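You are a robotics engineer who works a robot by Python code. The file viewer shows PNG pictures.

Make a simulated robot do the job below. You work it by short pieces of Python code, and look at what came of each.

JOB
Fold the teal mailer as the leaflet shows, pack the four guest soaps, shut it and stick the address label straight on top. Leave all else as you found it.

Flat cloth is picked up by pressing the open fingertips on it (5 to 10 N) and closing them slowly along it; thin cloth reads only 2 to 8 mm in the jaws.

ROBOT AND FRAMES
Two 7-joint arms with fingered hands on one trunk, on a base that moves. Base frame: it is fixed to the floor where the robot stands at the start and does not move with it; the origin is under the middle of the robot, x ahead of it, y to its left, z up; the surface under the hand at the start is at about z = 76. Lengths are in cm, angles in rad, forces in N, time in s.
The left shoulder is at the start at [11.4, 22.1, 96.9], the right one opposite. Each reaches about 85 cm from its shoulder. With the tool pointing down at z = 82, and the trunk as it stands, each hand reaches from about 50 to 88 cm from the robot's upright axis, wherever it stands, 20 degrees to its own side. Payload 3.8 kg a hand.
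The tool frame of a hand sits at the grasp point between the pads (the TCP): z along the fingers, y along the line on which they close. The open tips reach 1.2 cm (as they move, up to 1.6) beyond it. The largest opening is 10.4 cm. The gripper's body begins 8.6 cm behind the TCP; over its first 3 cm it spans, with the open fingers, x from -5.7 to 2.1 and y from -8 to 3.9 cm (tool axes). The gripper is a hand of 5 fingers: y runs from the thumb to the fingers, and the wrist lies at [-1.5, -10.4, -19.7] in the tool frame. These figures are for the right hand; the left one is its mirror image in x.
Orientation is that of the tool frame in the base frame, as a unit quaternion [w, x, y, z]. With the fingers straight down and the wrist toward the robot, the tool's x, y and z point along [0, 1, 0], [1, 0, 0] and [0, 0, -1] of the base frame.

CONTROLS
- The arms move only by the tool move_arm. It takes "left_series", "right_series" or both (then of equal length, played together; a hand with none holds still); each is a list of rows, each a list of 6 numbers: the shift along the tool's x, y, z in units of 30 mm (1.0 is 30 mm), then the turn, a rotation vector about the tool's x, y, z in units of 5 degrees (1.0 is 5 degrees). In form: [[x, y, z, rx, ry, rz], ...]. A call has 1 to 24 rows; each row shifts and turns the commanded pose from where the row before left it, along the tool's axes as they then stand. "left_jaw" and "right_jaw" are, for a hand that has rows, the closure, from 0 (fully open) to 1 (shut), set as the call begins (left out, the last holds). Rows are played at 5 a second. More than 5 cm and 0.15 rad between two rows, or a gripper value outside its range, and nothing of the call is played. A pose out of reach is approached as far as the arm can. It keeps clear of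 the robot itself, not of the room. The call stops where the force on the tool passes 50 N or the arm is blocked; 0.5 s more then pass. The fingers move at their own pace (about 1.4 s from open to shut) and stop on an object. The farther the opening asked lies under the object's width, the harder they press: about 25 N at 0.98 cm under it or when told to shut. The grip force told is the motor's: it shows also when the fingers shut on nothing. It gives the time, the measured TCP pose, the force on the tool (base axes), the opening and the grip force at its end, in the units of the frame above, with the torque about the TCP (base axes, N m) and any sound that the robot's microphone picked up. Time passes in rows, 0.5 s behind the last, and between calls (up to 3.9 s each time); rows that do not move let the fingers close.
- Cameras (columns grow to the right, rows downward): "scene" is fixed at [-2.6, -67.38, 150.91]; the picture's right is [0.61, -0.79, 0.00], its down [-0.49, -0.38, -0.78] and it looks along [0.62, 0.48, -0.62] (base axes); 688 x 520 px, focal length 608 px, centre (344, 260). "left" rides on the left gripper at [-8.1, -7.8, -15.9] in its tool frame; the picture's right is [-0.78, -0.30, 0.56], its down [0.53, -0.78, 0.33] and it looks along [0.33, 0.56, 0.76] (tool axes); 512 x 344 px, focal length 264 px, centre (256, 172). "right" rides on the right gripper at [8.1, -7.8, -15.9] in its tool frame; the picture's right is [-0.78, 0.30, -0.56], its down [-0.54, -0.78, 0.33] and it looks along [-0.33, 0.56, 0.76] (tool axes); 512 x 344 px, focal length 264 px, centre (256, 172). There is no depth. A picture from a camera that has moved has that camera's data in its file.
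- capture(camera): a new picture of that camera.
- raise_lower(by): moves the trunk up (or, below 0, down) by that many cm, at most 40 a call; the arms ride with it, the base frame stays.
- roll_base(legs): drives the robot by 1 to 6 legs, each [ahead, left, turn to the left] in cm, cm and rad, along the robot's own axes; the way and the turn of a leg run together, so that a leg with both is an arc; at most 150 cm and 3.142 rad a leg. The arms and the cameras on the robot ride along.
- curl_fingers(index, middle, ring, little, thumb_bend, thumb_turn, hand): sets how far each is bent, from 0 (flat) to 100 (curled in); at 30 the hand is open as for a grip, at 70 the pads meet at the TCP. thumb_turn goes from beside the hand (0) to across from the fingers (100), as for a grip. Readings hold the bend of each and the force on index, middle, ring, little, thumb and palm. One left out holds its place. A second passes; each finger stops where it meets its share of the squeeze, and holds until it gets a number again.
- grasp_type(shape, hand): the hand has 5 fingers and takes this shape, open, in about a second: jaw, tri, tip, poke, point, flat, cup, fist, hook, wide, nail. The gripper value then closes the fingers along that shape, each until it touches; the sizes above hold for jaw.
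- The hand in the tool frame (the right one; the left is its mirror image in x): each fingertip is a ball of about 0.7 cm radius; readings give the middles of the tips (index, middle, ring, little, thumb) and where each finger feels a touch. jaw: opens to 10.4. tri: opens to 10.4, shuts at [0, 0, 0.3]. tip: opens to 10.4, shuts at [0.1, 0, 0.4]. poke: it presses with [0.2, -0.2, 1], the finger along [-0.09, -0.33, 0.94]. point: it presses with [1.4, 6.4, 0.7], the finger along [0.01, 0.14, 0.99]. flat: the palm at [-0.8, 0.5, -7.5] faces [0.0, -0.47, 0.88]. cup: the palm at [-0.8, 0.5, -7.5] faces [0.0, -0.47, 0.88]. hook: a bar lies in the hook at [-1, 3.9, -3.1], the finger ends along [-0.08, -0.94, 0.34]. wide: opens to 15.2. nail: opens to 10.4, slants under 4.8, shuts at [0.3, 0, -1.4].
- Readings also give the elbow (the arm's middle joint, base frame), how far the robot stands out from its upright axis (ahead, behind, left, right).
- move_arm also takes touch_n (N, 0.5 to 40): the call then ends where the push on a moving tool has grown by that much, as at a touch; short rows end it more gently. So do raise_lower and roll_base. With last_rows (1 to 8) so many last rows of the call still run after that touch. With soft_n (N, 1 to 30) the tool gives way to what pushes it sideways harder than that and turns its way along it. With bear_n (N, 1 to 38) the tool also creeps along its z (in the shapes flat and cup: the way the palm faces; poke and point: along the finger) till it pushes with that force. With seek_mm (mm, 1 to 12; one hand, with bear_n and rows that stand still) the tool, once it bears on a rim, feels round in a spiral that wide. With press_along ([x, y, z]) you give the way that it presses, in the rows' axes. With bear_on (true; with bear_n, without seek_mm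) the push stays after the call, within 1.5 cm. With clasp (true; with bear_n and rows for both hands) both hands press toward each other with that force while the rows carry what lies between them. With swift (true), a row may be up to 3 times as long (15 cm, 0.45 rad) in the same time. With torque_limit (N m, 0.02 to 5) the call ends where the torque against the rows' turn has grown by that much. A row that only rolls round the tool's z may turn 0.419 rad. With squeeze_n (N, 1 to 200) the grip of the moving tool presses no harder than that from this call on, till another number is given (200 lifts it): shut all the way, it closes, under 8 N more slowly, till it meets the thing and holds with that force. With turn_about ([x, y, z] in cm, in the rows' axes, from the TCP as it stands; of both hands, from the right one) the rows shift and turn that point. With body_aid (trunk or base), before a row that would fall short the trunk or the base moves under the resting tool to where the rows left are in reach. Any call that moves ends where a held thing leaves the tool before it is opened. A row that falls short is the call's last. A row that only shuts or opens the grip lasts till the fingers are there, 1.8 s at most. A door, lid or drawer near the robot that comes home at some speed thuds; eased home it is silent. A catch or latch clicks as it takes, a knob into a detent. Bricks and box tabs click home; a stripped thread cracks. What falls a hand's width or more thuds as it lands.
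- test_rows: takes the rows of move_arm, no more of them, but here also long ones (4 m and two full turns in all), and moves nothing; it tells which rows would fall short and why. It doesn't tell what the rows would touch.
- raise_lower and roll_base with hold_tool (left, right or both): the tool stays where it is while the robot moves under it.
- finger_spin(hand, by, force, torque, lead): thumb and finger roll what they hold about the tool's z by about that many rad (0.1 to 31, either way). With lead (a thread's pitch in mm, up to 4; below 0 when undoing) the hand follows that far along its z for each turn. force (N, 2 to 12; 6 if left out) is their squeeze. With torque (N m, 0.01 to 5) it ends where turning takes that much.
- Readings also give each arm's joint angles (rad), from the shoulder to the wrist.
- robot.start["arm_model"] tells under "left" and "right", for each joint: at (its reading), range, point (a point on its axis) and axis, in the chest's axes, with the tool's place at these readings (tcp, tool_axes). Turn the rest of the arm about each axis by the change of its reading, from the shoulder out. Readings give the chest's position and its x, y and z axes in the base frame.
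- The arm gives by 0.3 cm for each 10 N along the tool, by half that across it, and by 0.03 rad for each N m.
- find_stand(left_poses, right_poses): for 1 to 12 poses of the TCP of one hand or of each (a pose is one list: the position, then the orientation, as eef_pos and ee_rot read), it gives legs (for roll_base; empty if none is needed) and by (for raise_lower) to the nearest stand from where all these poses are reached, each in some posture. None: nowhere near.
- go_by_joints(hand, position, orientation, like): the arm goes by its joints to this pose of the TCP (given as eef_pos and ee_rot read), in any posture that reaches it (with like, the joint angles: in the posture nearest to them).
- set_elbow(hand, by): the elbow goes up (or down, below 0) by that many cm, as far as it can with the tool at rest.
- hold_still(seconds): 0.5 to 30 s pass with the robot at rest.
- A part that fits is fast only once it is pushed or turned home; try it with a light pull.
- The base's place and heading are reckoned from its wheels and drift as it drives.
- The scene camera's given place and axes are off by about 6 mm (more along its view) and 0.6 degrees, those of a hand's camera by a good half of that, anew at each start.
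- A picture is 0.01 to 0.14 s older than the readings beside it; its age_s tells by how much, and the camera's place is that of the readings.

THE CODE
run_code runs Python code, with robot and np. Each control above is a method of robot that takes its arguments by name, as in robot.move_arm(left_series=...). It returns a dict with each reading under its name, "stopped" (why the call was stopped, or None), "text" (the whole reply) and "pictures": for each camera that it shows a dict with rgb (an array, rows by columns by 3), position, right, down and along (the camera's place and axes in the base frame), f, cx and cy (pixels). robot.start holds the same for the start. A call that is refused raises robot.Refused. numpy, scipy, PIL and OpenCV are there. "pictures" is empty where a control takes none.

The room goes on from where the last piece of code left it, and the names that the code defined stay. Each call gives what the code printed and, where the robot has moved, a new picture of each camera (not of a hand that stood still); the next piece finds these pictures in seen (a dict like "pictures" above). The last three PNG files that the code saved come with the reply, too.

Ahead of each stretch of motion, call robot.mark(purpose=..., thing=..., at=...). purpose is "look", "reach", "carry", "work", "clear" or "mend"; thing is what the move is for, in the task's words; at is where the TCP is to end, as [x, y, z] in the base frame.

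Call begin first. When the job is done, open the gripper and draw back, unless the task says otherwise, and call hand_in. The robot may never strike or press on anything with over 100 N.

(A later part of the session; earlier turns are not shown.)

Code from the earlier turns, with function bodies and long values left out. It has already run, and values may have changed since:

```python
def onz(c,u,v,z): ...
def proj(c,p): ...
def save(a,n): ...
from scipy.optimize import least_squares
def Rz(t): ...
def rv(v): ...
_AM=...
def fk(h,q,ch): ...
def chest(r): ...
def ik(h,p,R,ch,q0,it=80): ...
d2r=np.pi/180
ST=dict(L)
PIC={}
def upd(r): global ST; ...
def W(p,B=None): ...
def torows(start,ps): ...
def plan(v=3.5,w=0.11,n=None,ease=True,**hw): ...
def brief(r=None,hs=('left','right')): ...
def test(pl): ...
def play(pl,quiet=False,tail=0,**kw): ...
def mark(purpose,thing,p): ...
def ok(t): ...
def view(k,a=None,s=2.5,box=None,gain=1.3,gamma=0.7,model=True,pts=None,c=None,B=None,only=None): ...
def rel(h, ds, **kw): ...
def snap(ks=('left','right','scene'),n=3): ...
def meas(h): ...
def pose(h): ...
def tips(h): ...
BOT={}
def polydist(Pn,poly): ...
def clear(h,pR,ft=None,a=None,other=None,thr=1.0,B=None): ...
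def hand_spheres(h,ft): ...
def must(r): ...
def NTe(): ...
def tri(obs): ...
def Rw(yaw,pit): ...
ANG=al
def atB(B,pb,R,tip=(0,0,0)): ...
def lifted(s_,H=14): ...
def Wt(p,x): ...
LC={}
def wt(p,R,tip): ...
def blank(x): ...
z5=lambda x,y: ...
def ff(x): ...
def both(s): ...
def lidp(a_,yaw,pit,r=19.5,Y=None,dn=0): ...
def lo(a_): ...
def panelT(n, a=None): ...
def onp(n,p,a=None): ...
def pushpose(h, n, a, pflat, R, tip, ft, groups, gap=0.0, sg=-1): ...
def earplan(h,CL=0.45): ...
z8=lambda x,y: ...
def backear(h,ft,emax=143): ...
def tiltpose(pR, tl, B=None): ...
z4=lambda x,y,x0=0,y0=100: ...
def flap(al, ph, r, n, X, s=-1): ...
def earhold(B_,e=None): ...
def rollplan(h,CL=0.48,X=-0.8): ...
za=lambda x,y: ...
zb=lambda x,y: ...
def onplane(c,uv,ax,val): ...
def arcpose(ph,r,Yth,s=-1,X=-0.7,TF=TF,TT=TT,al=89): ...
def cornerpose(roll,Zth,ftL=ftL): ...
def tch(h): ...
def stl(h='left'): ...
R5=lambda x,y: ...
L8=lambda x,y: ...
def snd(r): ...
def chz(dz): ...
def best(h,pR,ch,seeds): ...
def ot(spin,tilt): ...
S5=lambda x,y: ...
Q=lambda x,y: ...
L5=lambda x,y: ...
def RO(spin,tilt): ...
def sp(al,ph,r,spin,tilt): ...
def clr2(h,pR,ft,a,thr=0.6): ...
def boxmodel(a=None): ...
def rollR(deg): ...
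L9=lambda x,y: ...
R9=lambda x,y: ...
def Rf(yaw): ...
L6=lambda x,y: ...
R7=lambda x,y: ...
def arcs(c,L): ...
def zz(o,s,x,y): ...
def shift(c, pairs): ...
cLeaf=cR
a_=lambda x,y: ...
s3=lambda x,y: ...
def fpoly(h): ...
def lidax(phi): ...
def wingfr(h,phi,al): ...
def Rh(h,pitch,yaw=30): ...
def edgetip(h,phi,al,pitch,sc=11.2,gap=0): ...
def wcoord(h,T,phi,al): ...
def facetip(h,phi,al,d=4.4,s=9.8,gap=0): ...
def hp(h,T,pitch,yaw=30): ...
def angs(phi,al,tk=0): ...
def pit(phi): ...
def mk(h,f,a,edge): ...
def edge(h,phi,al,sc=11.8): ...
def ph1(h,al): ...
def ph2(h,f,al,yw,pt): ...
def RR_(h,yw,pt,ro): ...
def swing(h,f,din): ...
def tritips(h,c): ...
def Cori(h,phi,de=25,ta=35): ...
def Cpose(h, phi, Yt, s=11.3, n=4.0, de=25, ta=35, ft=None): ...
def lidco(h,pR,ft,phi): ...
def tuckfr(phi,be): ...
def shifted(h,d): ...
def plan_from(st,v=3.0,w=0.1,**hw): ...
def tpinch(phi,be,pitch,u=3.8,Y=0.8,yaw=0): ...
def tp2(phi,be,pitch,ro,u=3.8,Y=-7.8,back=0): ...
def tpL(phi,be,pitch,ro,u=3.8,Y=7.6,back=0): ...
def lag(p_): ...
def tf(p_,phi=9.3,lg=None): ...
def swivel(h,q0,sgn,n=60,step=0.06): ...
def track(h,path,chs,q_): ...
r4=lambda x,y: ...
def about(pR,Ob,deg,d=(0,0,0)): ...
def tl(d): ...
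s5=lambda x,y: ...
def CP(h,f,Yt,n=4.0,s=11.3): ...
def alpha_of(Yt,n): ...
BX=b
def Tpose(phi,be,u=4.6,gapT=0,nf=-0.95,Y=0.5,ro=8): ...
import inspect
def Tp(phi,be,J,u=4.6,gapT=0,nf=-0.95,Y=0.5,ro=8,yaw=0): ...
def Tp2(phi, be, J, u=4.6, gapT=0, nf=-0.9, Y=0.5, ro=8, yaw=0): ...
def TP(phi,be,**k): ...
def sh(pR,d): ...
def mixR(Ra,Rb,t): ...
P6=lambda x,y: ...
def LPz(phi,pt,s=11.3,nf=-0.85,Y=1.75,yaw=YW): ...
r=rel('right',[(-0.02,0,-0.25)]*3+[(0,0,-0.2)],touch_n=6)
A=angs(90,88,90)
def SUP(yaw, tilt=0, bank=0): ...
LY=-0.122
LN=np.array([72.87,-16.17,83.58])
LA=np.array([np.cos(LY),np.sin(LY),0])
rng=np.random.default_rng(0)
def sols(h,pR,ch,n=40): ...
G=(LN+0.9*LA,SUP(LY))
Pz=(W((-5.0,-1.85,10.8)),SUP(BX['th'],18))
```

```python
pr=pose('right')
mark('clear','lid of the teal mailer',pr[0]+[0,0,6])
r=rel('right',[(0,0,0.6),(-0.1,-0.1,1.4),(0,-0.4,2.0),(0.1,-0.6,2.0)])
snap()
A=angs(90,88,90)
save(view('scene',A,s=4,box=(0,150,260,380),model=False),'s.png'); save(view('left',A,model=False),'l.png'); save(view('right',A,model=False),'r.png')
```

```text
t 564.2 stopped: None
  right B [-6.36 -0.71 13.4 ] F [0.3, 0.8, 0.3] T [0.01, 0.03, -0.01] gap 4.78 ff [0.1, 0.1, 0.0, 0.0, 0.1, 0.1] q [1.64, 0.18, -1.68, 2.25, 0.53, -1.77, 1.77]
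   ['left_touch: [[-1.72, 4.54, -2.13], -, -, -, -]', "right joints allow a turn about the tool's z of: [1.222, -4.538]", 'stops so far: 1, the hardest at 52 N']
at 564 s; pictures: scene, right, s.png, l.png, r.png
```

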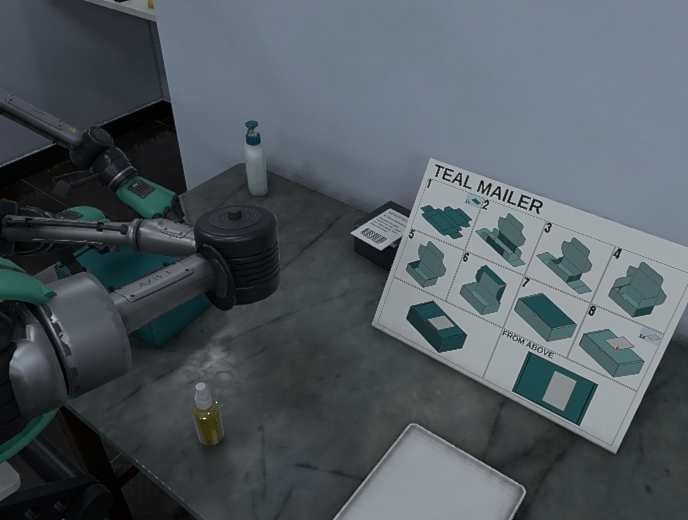

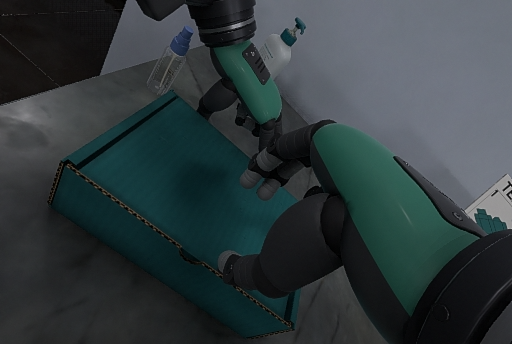

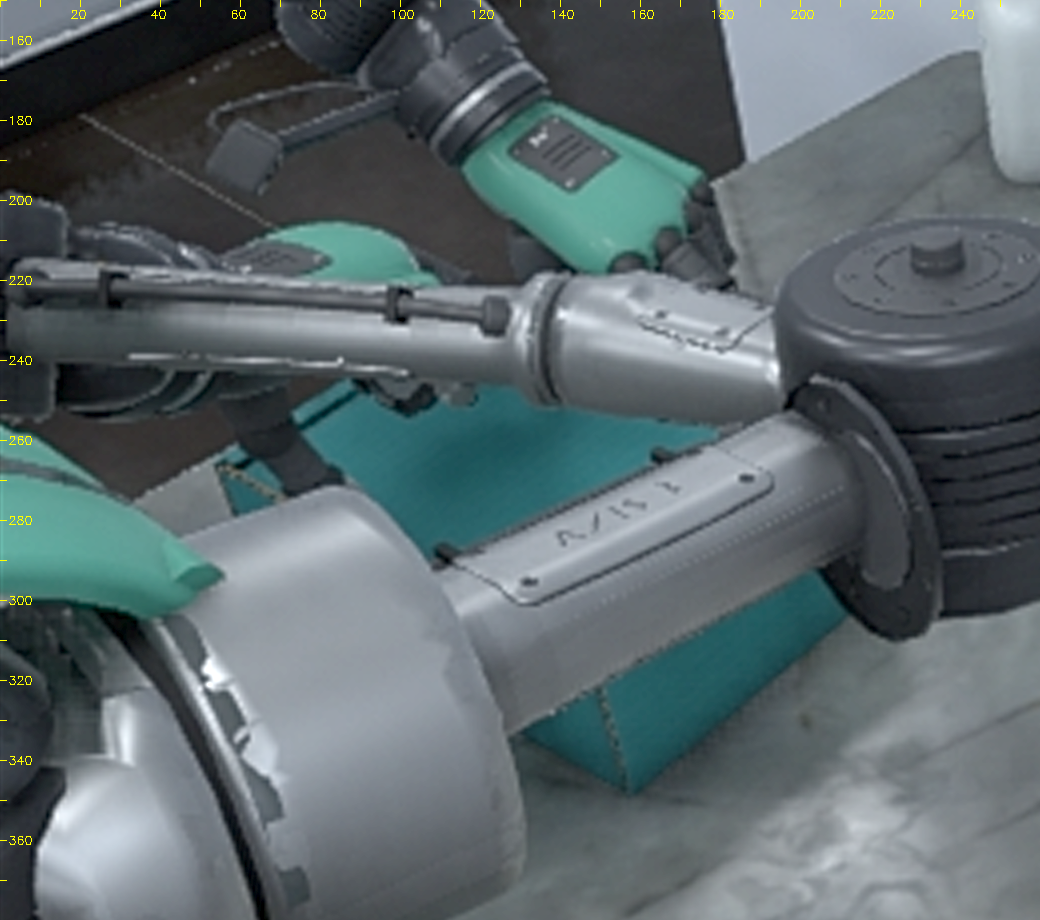

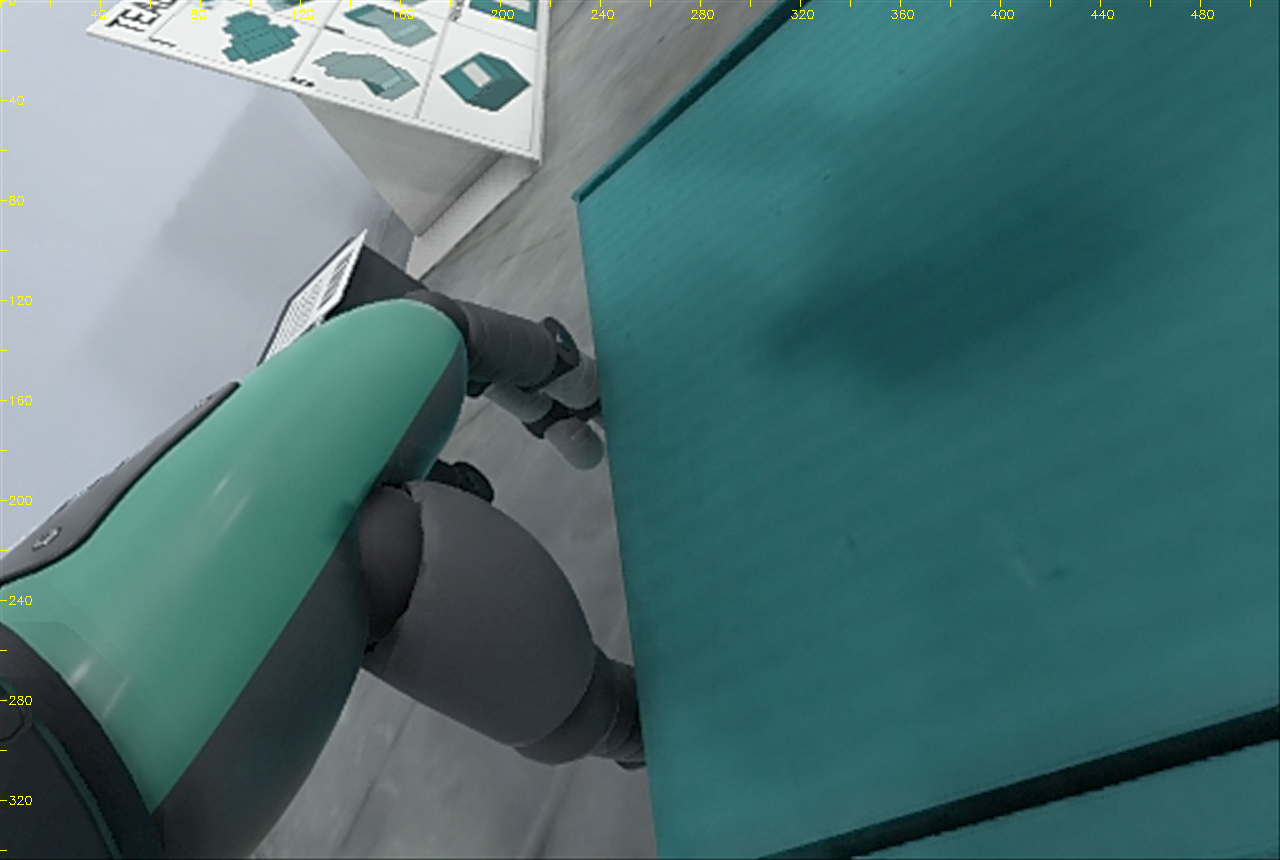

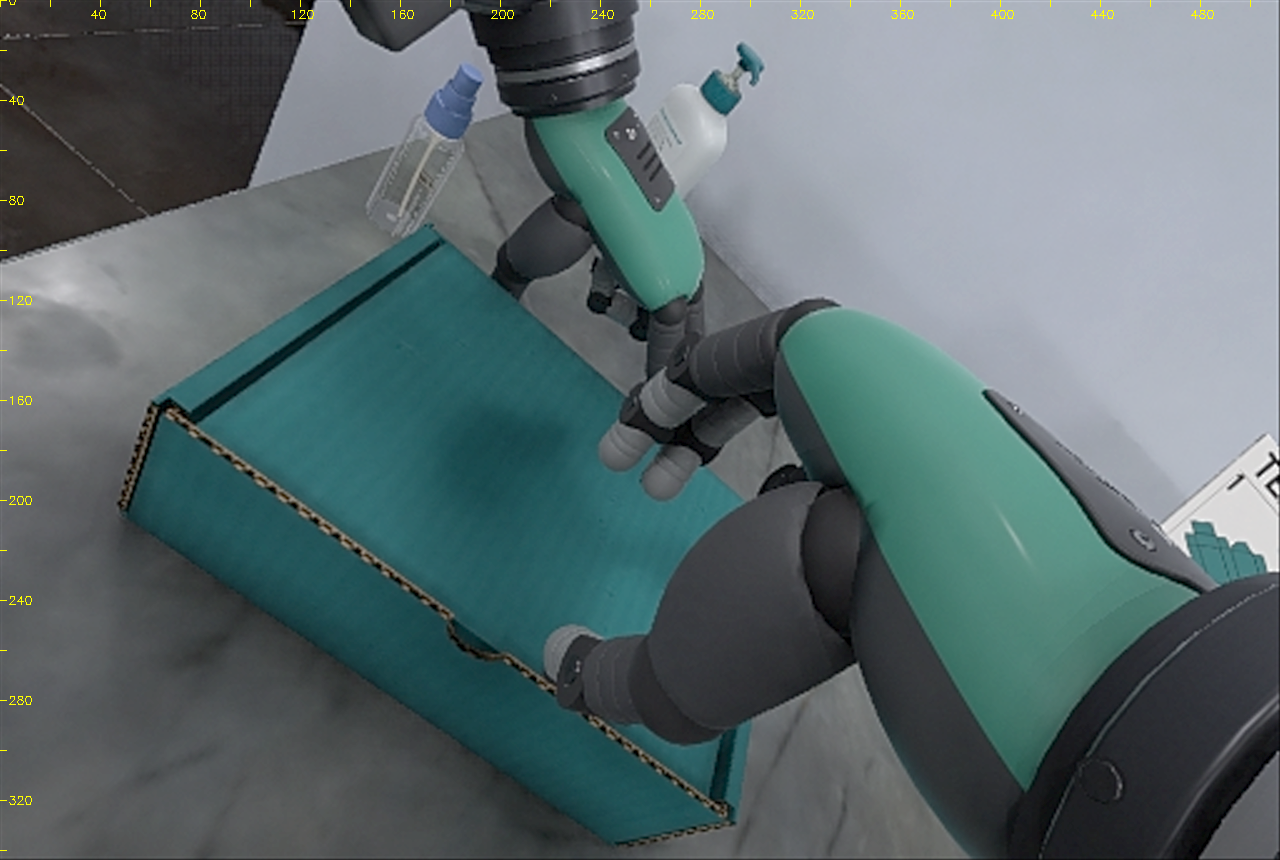

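```python
ANG.update(lid=92,wL=88,wR=88,tuck=88)
cR1=PIC['right']; cL1=PIC['left']
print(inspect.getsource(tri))
TL=tri([(PIC['scene'],430.3,158.2),(PIC['left'],*Q(86,31)),(PIC['right'],*Q(1270,433))]); BL=tri([(PIC['scene'],371.7,325.5),(PIC['left'],*Q(541,161))]); print(TL,BL, onz(PIC['scene'],615.3,452.5,76.4))
```

```text
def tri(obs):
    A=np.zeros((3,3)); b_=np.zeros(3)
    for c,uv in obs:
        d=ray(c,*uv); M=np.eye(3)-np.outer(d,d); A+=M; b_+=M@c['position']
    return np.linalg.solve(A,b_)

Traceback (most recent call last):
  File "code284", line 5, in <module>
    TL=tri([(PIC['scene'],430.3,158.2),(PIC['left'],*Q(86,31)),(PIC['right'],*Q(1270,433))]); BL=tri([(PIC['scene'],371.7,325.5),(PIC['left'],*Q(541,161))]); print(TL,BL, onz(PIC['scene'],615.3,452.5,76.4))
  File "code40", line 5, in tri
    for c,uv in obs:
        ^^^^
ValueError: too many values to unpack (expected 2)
at 564 s; pictures: none, as the robot has not moved
```

```python
TL=tri([(PIC['scene'],(430.3,158.2)),(PIC['left'],Q(86,31)),(PIC['right'],Q(1270,433))]); BL=tri([(PIC['scene'],(371.7,325.5)),(PIC['left'],Q(541,161))]); BR=onz(PIC['scene'],615.3,452.5,76.4); print(TL,BL,BR)
LEAF=np.array([BL,TL,TL+BR-BL,BR])
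LS=np.array([-np.sin(LY),np.cos(LY),0])
DF=np.array([77.0,-10.8,0]); DISP=[np.array([DF+[0,0,76.1],DF+[0,0,83.4],DF-9.8*LS+[0,0,83.4],DF-9.8*LS+[0,0,76.1]])]
def world_clear(h,pR,ft,q=None,thr=2.5):
    Pn,rr,nm=hand_spheres(h,ft); Pw=Pn@pR[1].T+pR[0]; out={}
    if q is not None:
        pts=fk(h,q,chest(ST))[2]; el,wr=pts[3],pts[5]
        ex=[el+(wr-el)*f for f in np.linspace(0,1,8)]; Pw=np.vstack([Pw,ex]); rr=np.r_[rr,[7,5.5,4.5,4,4,4,4,4.8]]; nm=list(nm)+['arm']*8
    D={'leaf':polydist(Pw,LEAF)-rr,'disp':polydist(Pw,DISP[0])-rr}
    for k,(p,r_,hh) in BOT.items():
        dr=np.linalg.norm(Pw[:,:2]-p[:2],axis=1)-r_; dz=Pw[:,2]-76.1-hh; D[k]=np.hypot(np.maximum(dr,0),np.maximum(dz,0))-rr
    for k,d in D.items():
        i=np.argmin(d)
        if d[i]<thr: out[nm[i]+'-'+k]=round(float(d[i]),1)
    return out
JL=0.68; ftL=tritips('right',JL)
G=(LN+0.75*LA,SUP(LY,0)); PG=(G[0]-5.5*LA+[0,0,0.8],SUP(LY,0))
ch=chest(ST); q0=np.array(ST['right_joint angles'])
qG=ik('right',*G,ch,[1.19,0.49,-1.25,1.34,0.25,-1.,-1.95])[0]; qP=ik('right',*PG,ch,qG)[0]; print(qG,qP)
print('grip',clear('right',G,ftL,None,None,2.5),world_clear('right',G,ftL,qG,4))
N=30; st_=np.ones(N); st_[0]=st_[-1]=0.5; ss=np.cumsum(st_)/st_.sum()
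p_off0=pose('right')[0]-fk('right',q0,ch)[0]
path=[]
for s in ss:
    q=q0+(qP-q0)*s; p,R=fk('right',q,ch)[:2]; path.append((p+p_off0*(1-s),R))
    print(round(s,2),path[-1][0].round(1),clear('right',path[-1],ftL,None,(meas('left'),None),2.5),world_clear('right',path[-1],ftL,q,4))
print(max(np.linalg.norm(r[3:])*5*d2r for r in torows(pose('right'),path)),max(np.linalg.norm(r[:3])*3 for r in torows(pose('right'),path)))
```

```text
[ 76.47 -26.03 102.84] [ 61.54 -25.93  76.44] [ 61.37 -67.95  76.4 ]
[ 1.28  0.52 -1.39  1.35  0.3  -0.99 -1.86] [ 1.26  0.64 -1.41  1.62  0.26 -1.13 -1.77]
grip {'f1-table': 2.2, 'f0-table': 2.5} {'f1t-disp': 1.6}
0.02 [36.4 10.4 89.6] {} {}
0.05 [37.5 10.  89.3] {} {}
0.09 [38.5  9.6 89.1] {} {}
0.12 [39.7  9.1 88.9] {} {}
0.16 [40.8  8.5 88.7] {} {}
0.19 [42.   7.9 88.5] {} {}
0.22 [43.2  7.2 88.3] {} {}
0.26 [44.4  6.5 88.1] {} {}
0.29 [45.7  5.7 88. ] {'f0-other': 2.1, 'f0t-other': 2.4} {}
0.33 [46.9  4.9 87.8] {'f0-other': 1.8, 'f0t-other': 2.0, 'f1-other': 2.4} {}
0.36 [48.2  4.1 87.7] {'f0-other': 1.6, 'f0t-other': 2.0, 'f0t-lid': 2.3, 'f0t-B': 2.4, 'f1-other': 2.5} {}
0.4 [49.5  3.2 87.5] {'f0-other': 1.6, 'f0t-B': 2.0, 'f0t-lid': 2.0, 'f0t-other': 2.4} {}
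0.43 [50.8  2.3 87.4] {'f0-other': 1.7, 'f0t-B': 1.9, 'f0t-lid': 1.9} {}
0.47 [52.   1.3 87.3] {'f0-other': 2.1, 'f0t-B': 2.4, 'f0t-lid': 2.4} {}
0.5 [53.3  0.4 87.2] {} {}
0.53 [54.6 -0.6 87.1] {} {}
0.57 [55.8 -1.7 86.9] {} {}
0.6 [57.  -2.7 86.8] {} {}
0.64 [58.2 -3.8 86.7] {} {}
0.67 [59.4 -4.8 86.6] {} {}
0.71 [60.5 -5.9 86.5] {} {}
0.74 [61.6 -7.  86.3] {} {}
0.78 [62.6 -8.1 86.1] {} {}
0.81 [63.6 -9.3 85.9] {} {}
0.84 [ 64.6 -10.4  85.7] {} {}
0.88 [ 65.5 -11.5  85.5] {} {}
0.91 [ 66.3 -12.7  85.2] {} {}
0.95 [ 67.1 -13.8  84.9] {} {}
0.98 [ 67.8 -15.   84.6] {} {}
1.0 [ 68.2 -15.6  84.4] {} {}
0.11214144273608703 1.6120922653609853
at 564 s; pictures: none, as the robot has not moved
```

```python
N=24; st_=np.ones(N); st_[0]=st_[-1]=0.6; ss=np.cumsum(st_)/st_.sum()
path=[]
for s in ss:
    q=q0+(qP-q0)*s; p,R=fk('right',q,ch)[:2]; b=np.sin(np.pi*s)
    path.append((p+p_off0*(1-s)+b*np.array([-1.5,-3.0,3.5]),R))
path[-1]=PG
rows=torows(pose('right'),path); print(max(np.linalg.norm(r[3:])*5*d2r for r in rows),max(np.linalg.norm(r[:3])*3 for r in rows))
tr_=track('right',path,ch,q0)
for pR,x in zip(path,tr_):
    c_={**clear('right',pR,ftL,None,(meas('left'),None),2.5),**world_clear('right',pR,ftL,x[0],4)}
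    if c_: print(pR[0].round(1),c_)
pl={'right':path}; t=test(pl)
if ok(t):
    mark('reach','address label',PG[0])
    r=play(pl,right_jaw=JL); print(pose('right')[0],ST['right_elbow'])
    snap()
    save(view('scene',s=2,model=False),'s.png'); save(view('right',model=False),'r.png')
```

```text
0.1397601406676852 2.010848507334584
test 24 rows: every row is in reach
right fingertips at the last pose, as now bent (base frame): [[68.2, -16.6, 81.0], [68.4, -14.9, 81.0], [62.8, -12.6, 84.8], [62.2, -11.4, 84.9], [68.2, -15.8, 87.3]]
t 569.6 stopped: None
  right B [ 23.99 -29.05   7.83] F [-1.2, 0.0, -0.9] T [0.0, 0.01, 0.02] gap 3.34 ff [0.1, 0.0, 0.0, 0.0, 0.1, 0.0] q [1.86, 0.52, -2.2, 1.63, 0.5, -0.95, -1.26]
   ['left_touch: [[-1.67, 4.66, -2.16], -, -, -, -]', "right joints allow a turn about the tool's z of: [1.396, -2.443]", 'stops so far: 1, the hardest at 52 N']
[ 68.08 -15.69  84.11] [32.74, -34.52, 112.5]
at 570 s; pictures: scene, right, s.png, r.png
```

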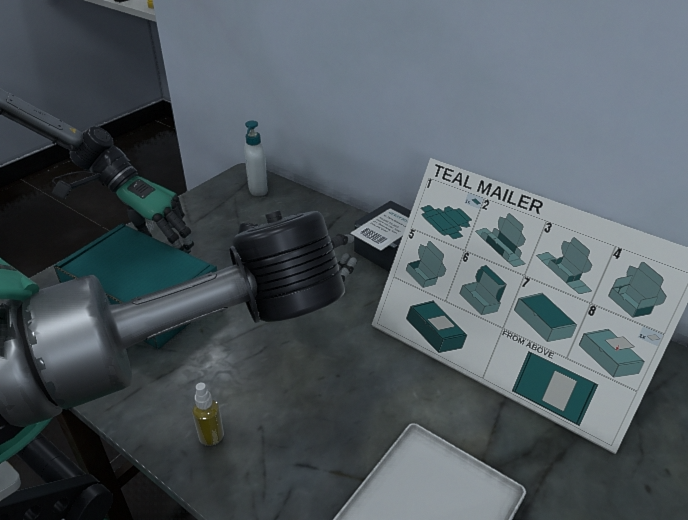

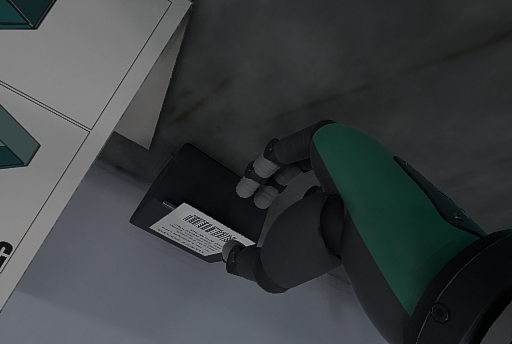

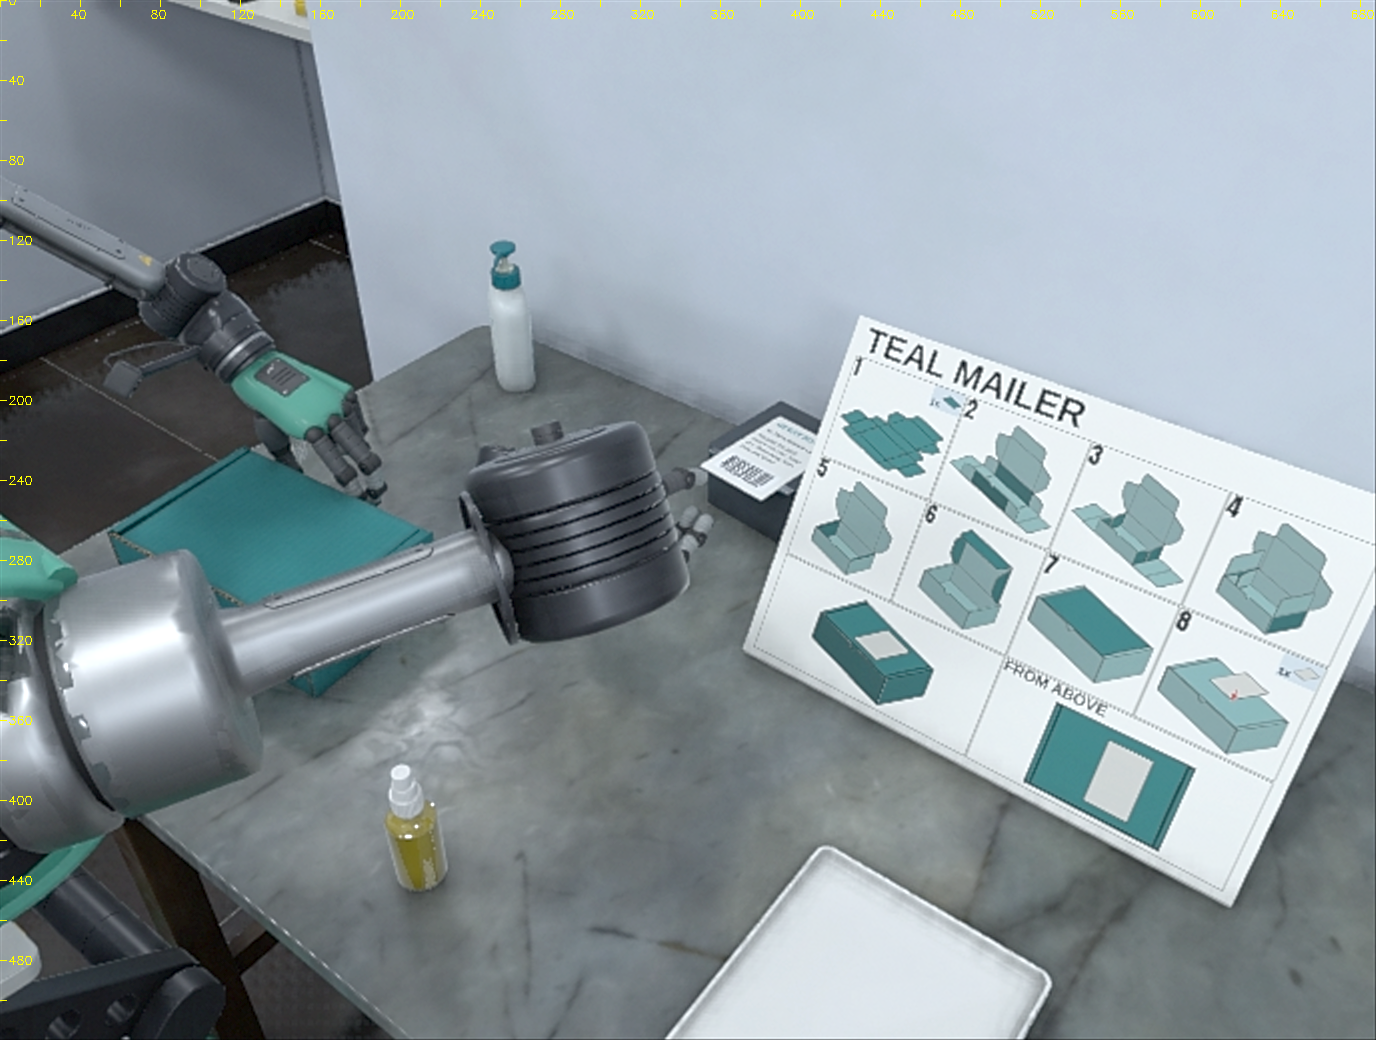

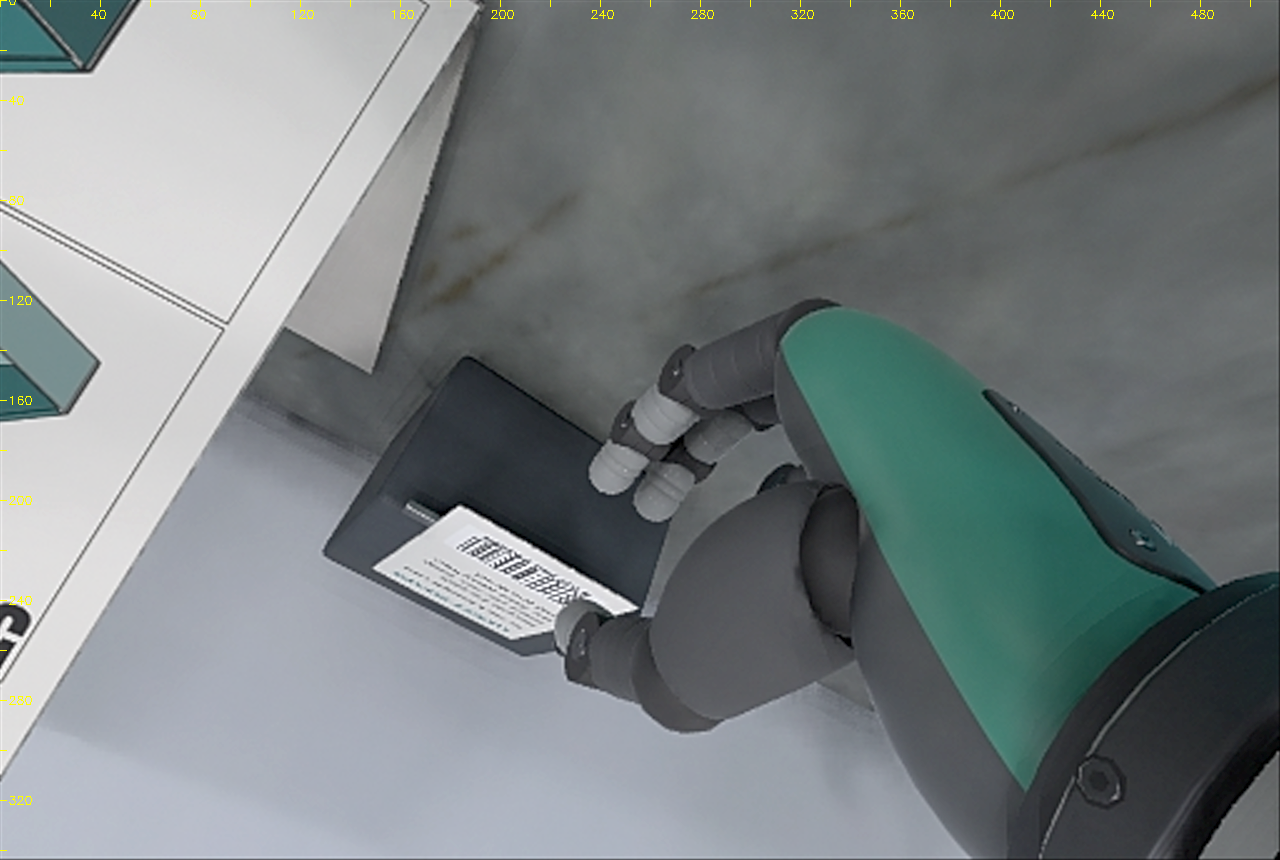

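```python
cR2=PIC['right']
save(view('right',s=9,box=(125,180,275,275),model=False),'r.png')
save(view('scene',s=12,box=(335,195,425,270),model=False),'s.png')
print(meas('right'),ST['right_fingertips'])
```

```text
(array([ 68.08, -15.69,  84.11]), array([[-0.12,  0.  ,  0.99],
       [-0.99,  0.  , -0.12],
       [ 0.  , -1.  ,  0.  ]])) [[0.91, 2.31, 0.35], [-0.92, 2.45, 0.35], [-2.47, -0.71, -5.45], [-3.71, -0.79, -6.16], [-0.01, -2.4, 0.36]]
at 570 s; pictures: r.png, s.png
```

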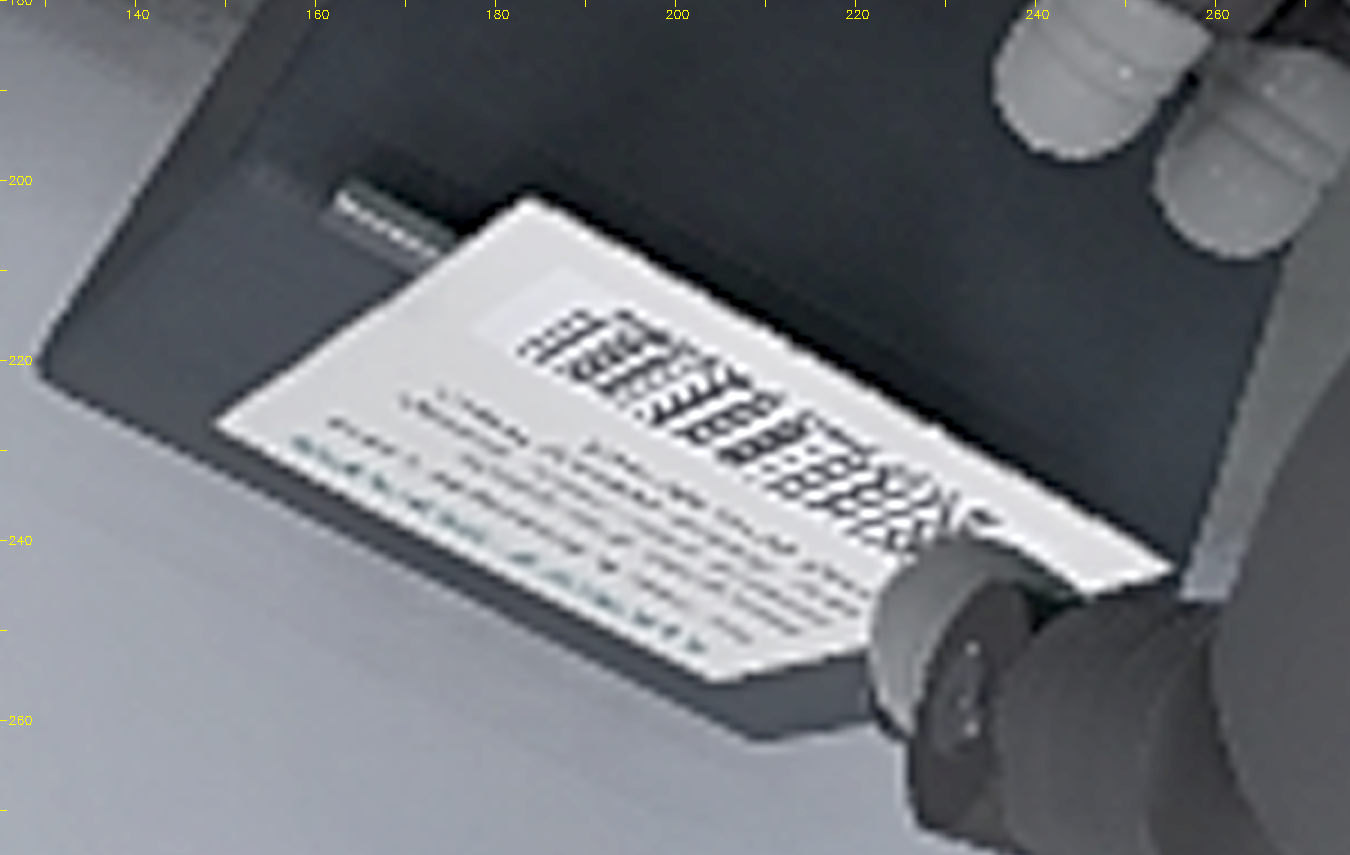

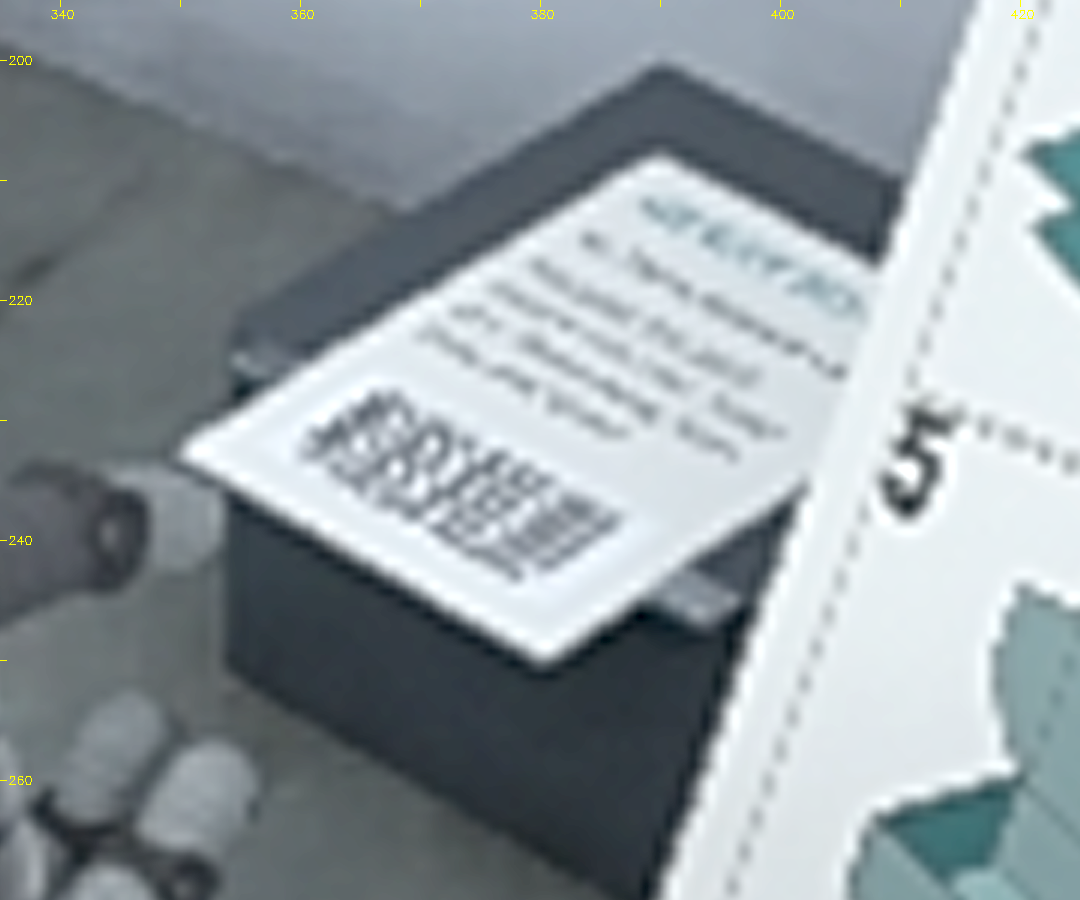

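```python
P9=lambda x,y:(125+x/9,180+y/9); P12=lambda x,y:(335+x/12,195+y/12)
obsL=[(cR2,0,P9(1178,569)),(cR2,1,P9(530,193)),(cR2,2,P9(212,425)),(cR2,3,P9(715,684)),
      (PIC['scene'],0,P12(172,458)),(PIC['scene'],1,P12(543,668)),(PIC['scene'],3,P12(660,150))]
def labpts(x):
    R=Rz(x[3])@rv([0,x[6],0]); L,Wd=x[4],x[5]
    return np.array([[0,Wd/2,0],[0,-Wd/2,0],[L,-Wd/2,0],[L,Wd/2,0]])@R.T+x[:3]
def f(x):
    P=labpts(x); return np.concatenate([proj(c,P[i])-np.array(uv) for c,i,uv in obsL])
s=least_squares(f,[*LN,LY,11.7,7.75,0]); print(s.x.round(3),f(s.x).round(1)); print(labpts(s.x))
# thumb tip seen in scene vs reading
p,R=meas('right'); ftw=np.array(ST['right_fingertips'])@R.T+p; print(((proj(PIC['scene'],ftw[[0,1,4]])-[335,195])*12).round(0), ((proj(cR2,ftw[[0,1,4]])-[125,180])*9).round(0))
xL=s.x.copy()
```

```text
[ 72.85 -16.11  83.41  -0.12  11.84   7.85  -0.01] [ 0.2 -0.3 -0.   0.2 -0.1  0.2 -0.1 -0.2 -0.1 -0.1  0.2 -0.1 -0.1  0.2]
[[ 73.32 -12.21  83.41]
 [ 72.38 -20.    83.41]
 [ 84.13 -21.43  83.55]
 [ 85.08 -13.64  83.55]]
[[208. 798.]
 [121. 754.]
 [167. 523.]] [[1073.   76.]
 [1238.  168.]
 [ 971.  631.]]
at 570 s; pictures: none, as the robot has not moved
```

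```python
LN=xL[:3].copy(); LY=xL[3]; LA=np.array([np.cos(LY),np.sin(LY),0])
G=(LN+0.85*LA+[0,0,-0.05],SUP(LY,0))
pl=plan(v=1.6,right=[(G[0]-2.0*LA+[0,0,0.05],G[1]),G]); t=test(pl)
if ok(t):
    mark('reach','address label',G[0])
    r=must(play(pl,touch_n=5)); print(meas('right')[0],G[0])
    snap(('right','scene'))
    save(view('right',s=5,box=(100,130,330,330),model=False),'r.png')
```

```text
test 5 rows: every row is in reach
right fingertips at the last pose, as now bent (base frame): [[73.8, -17.2, 81.0], [74.1, -15.4, 81.0], [68.4, -13.1, 84.1], [67.9, -11.8, 84.2], [73.9, -16.3, 85.8]]
t 572.3 stopped: None
  right B [ 29.5  -29.97   7.03] F [0.8, -1.0, -0.2] T [-0.04, 0.01, 0.01] gap 3.34 ff [0.0, 0.0, 0.0, 0.0, 0.0, 0.0] q [1.8, 0.42, -2.18, 1.35, 0.58, -0.81, -1.36]
   ['left_touch: [[-1.66, 4.66, -2.15], -, -, -, -]', "right joints allow a turn about the tool's z of: [3.316, -2.094]", 'stops so far: 1, the hardest at 52 N']
[ 73.63 -16.25  83.31] [ 73.69 -16.21  83.36]
at 572 s; pictures: scene, right, r.png
```

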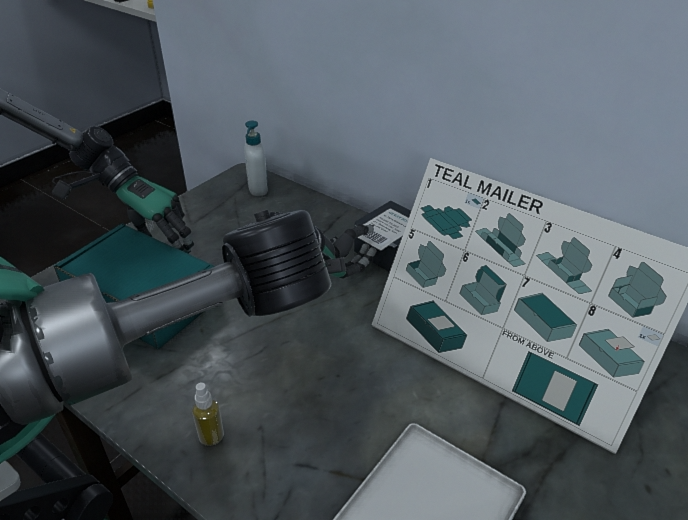

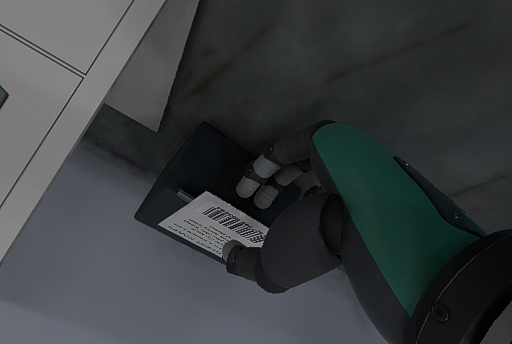

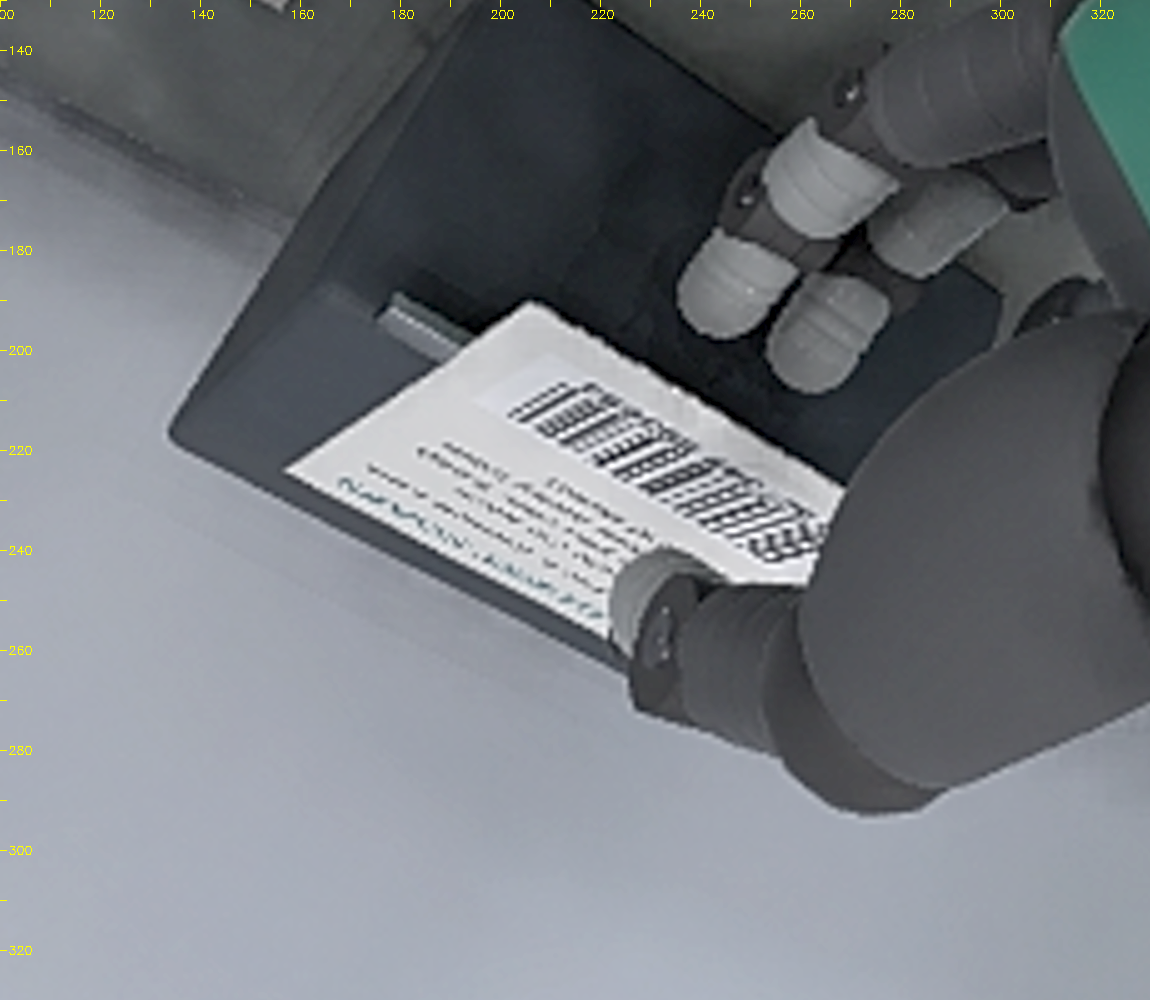

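```python
r=upd(robot.move_arm(right_series=[[0.]*6],right_jaw=1.0,squeeze_n=12)); brief(r,('right',)); print(ST['right_fingertips'],ST['right_gripper_force'])
snap(('right','scene'))
save(view('right',s=5,box=(100,130,330,330),model=False),'r.png'); save(view('scene',s=12,box=(325,195,425,275),model=False),'s.png')
```

```text
t 574.2 stopped: None
  right B [ 29.46 -29.99   7.02] F [0.9, -0.6, -0.3] T [-0.05, 0.0, 0.01] gap 0.0 ff [1.4, 1.7, 0.0, 0.0, 4.9, 0.0] q [1.8, 0.42, -2.18, 1.36, 0.58, -0.81, -1.36]
   ['left_mean force: [0.49, 0.03, 0.1]', 'left_touch: [[-1.69, 4.63, -2.09], -, -, -, -]', 'right_mean force: [0.05, 0.05, -0.08]', 'right_touch: [[0.82, -0.17, 0.27], [-0.94, -0.24, 0.39], -, -, [0.02, -0.11, 0.32]]', "right joints allow a turn about the tool's z of: [3.316, -2.094]", 'stops so far: 1, the hardest at 52 N']
[[0.72, 0.39, 0.3], [-0.95, 0.35, 0.42], [-2.55, -0.68, -5.73], [-3.59, -0.77, -6.25], [-0.01, -0.73, 0.31]] 11.4
at 574 s; pictures: scene, right, r.png, s.png
```

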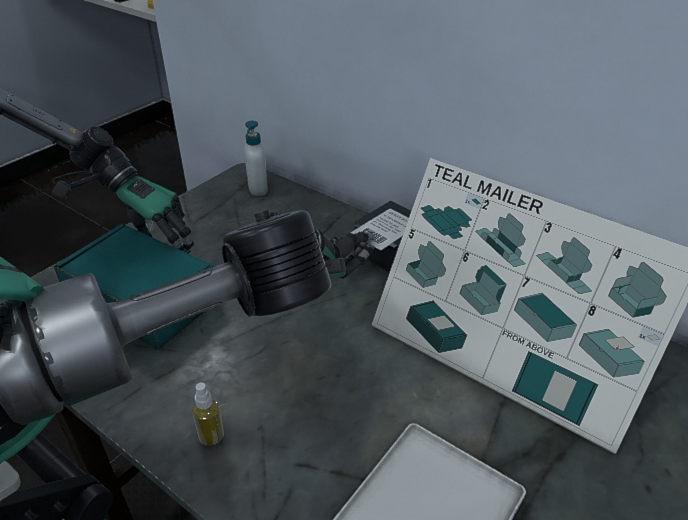

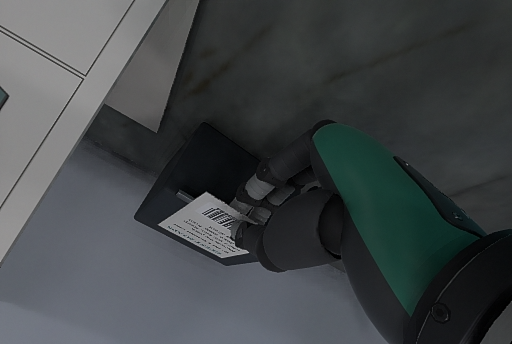

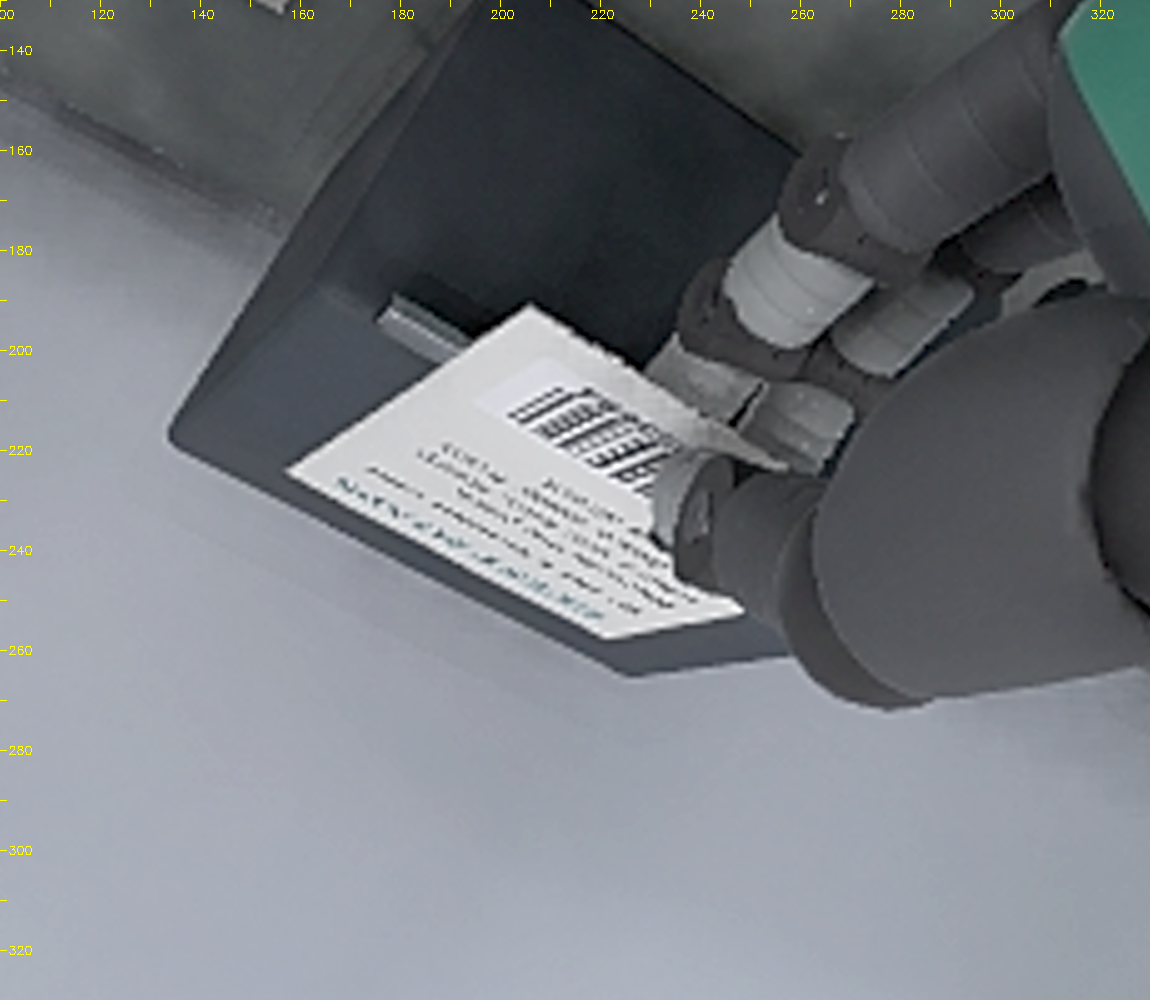

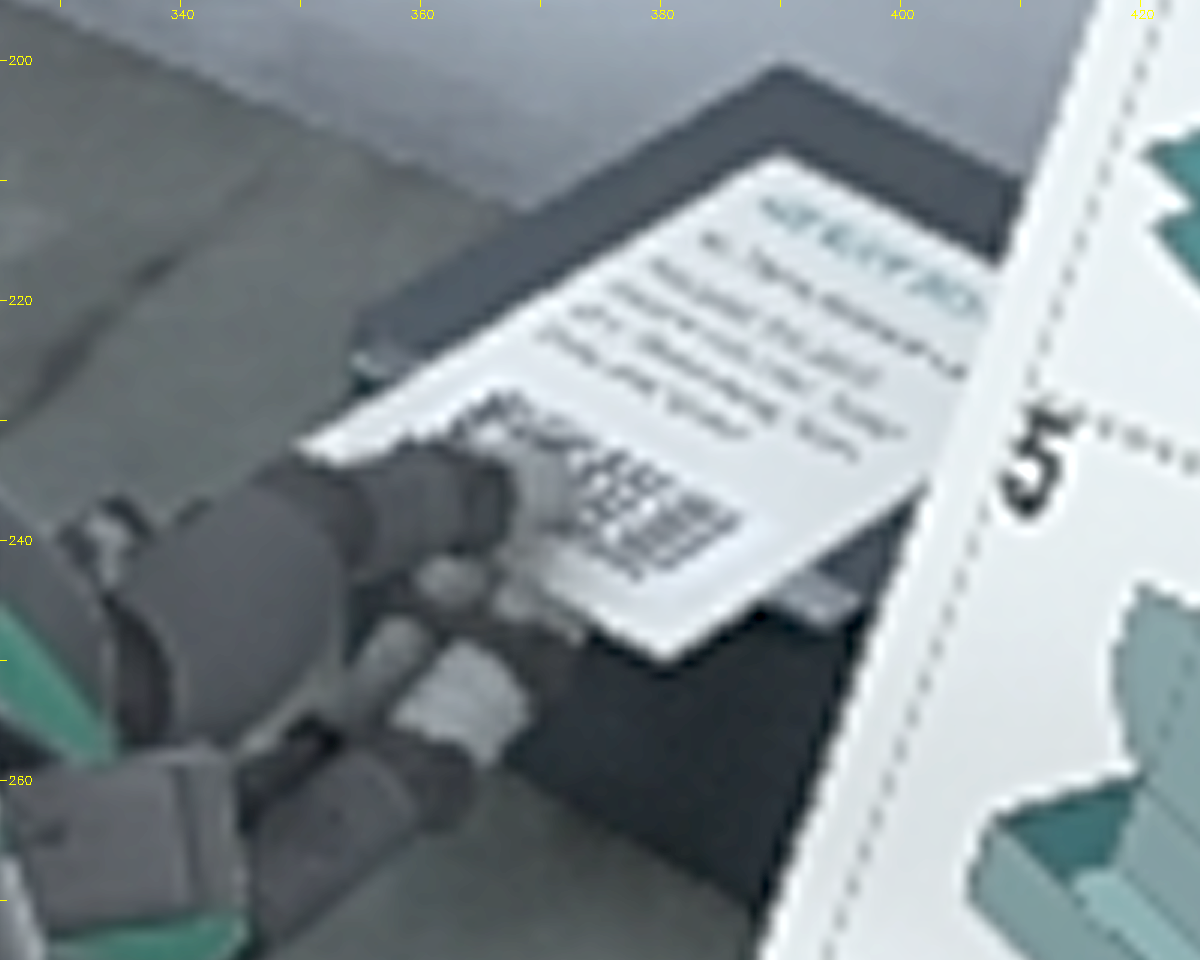

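```python
p,R=pose('right'); cG=PIC['right']
path=[(p-d*LA+[0,0,u],R) for d,u in ((0.3,0.1),(0.8,0.3),(1.4,0.55),(2.0,0.9),(2.7,1.4),(3.4,2.0),(4.0,2.6))]
mark('carry','address label',path[-1][0])
r=play({'right':path},touch_n=7); print(ST['right_fingertips'],ST['right_gripper_force'])
snap(('right','scene'))
save(view('right',s=5,box=(100,130,330,330),model=False),'r.png'); save(view('scene',s=10,box=(305,185,425,275),model=False),'s.png')
```

```text
t 576.6 stopped: None
  right B [ 25.49 -29.23   9.44] F [-0.4, -0.1, -0.4] T [0.0, 0.01, 0.0] gap 0.0 ff [4.8, 5.6, 0.0, 0.0, 10.6, 0.1] q [1.87, 0.51, -2.17, 1.59, 0.56, -0.93, -1.32]
   ['left_touch: [[-1.64, 4.56, -2.13], -, -, -, -]', 'right_touch: [[0.82, -0.1, 0.36], [-0.75, -0.21, 0.28], -, -, [-0.02, -0.2, 0.31]]', "right joints allow a turn about the tool's z of: [3.142, -2.443]", 'stops so far: 1, the hardest at 52 N']
[[0.72, 0.39, 0.3], [-0.83, 0.32, 0.44], [-2.59, -0.38, -6.57], [-3.71, -0.5, -7.16], [0.04, -0.72, 0.22]] 12.2
at 577 s; pictures: scene, right, r.png, s.png
```

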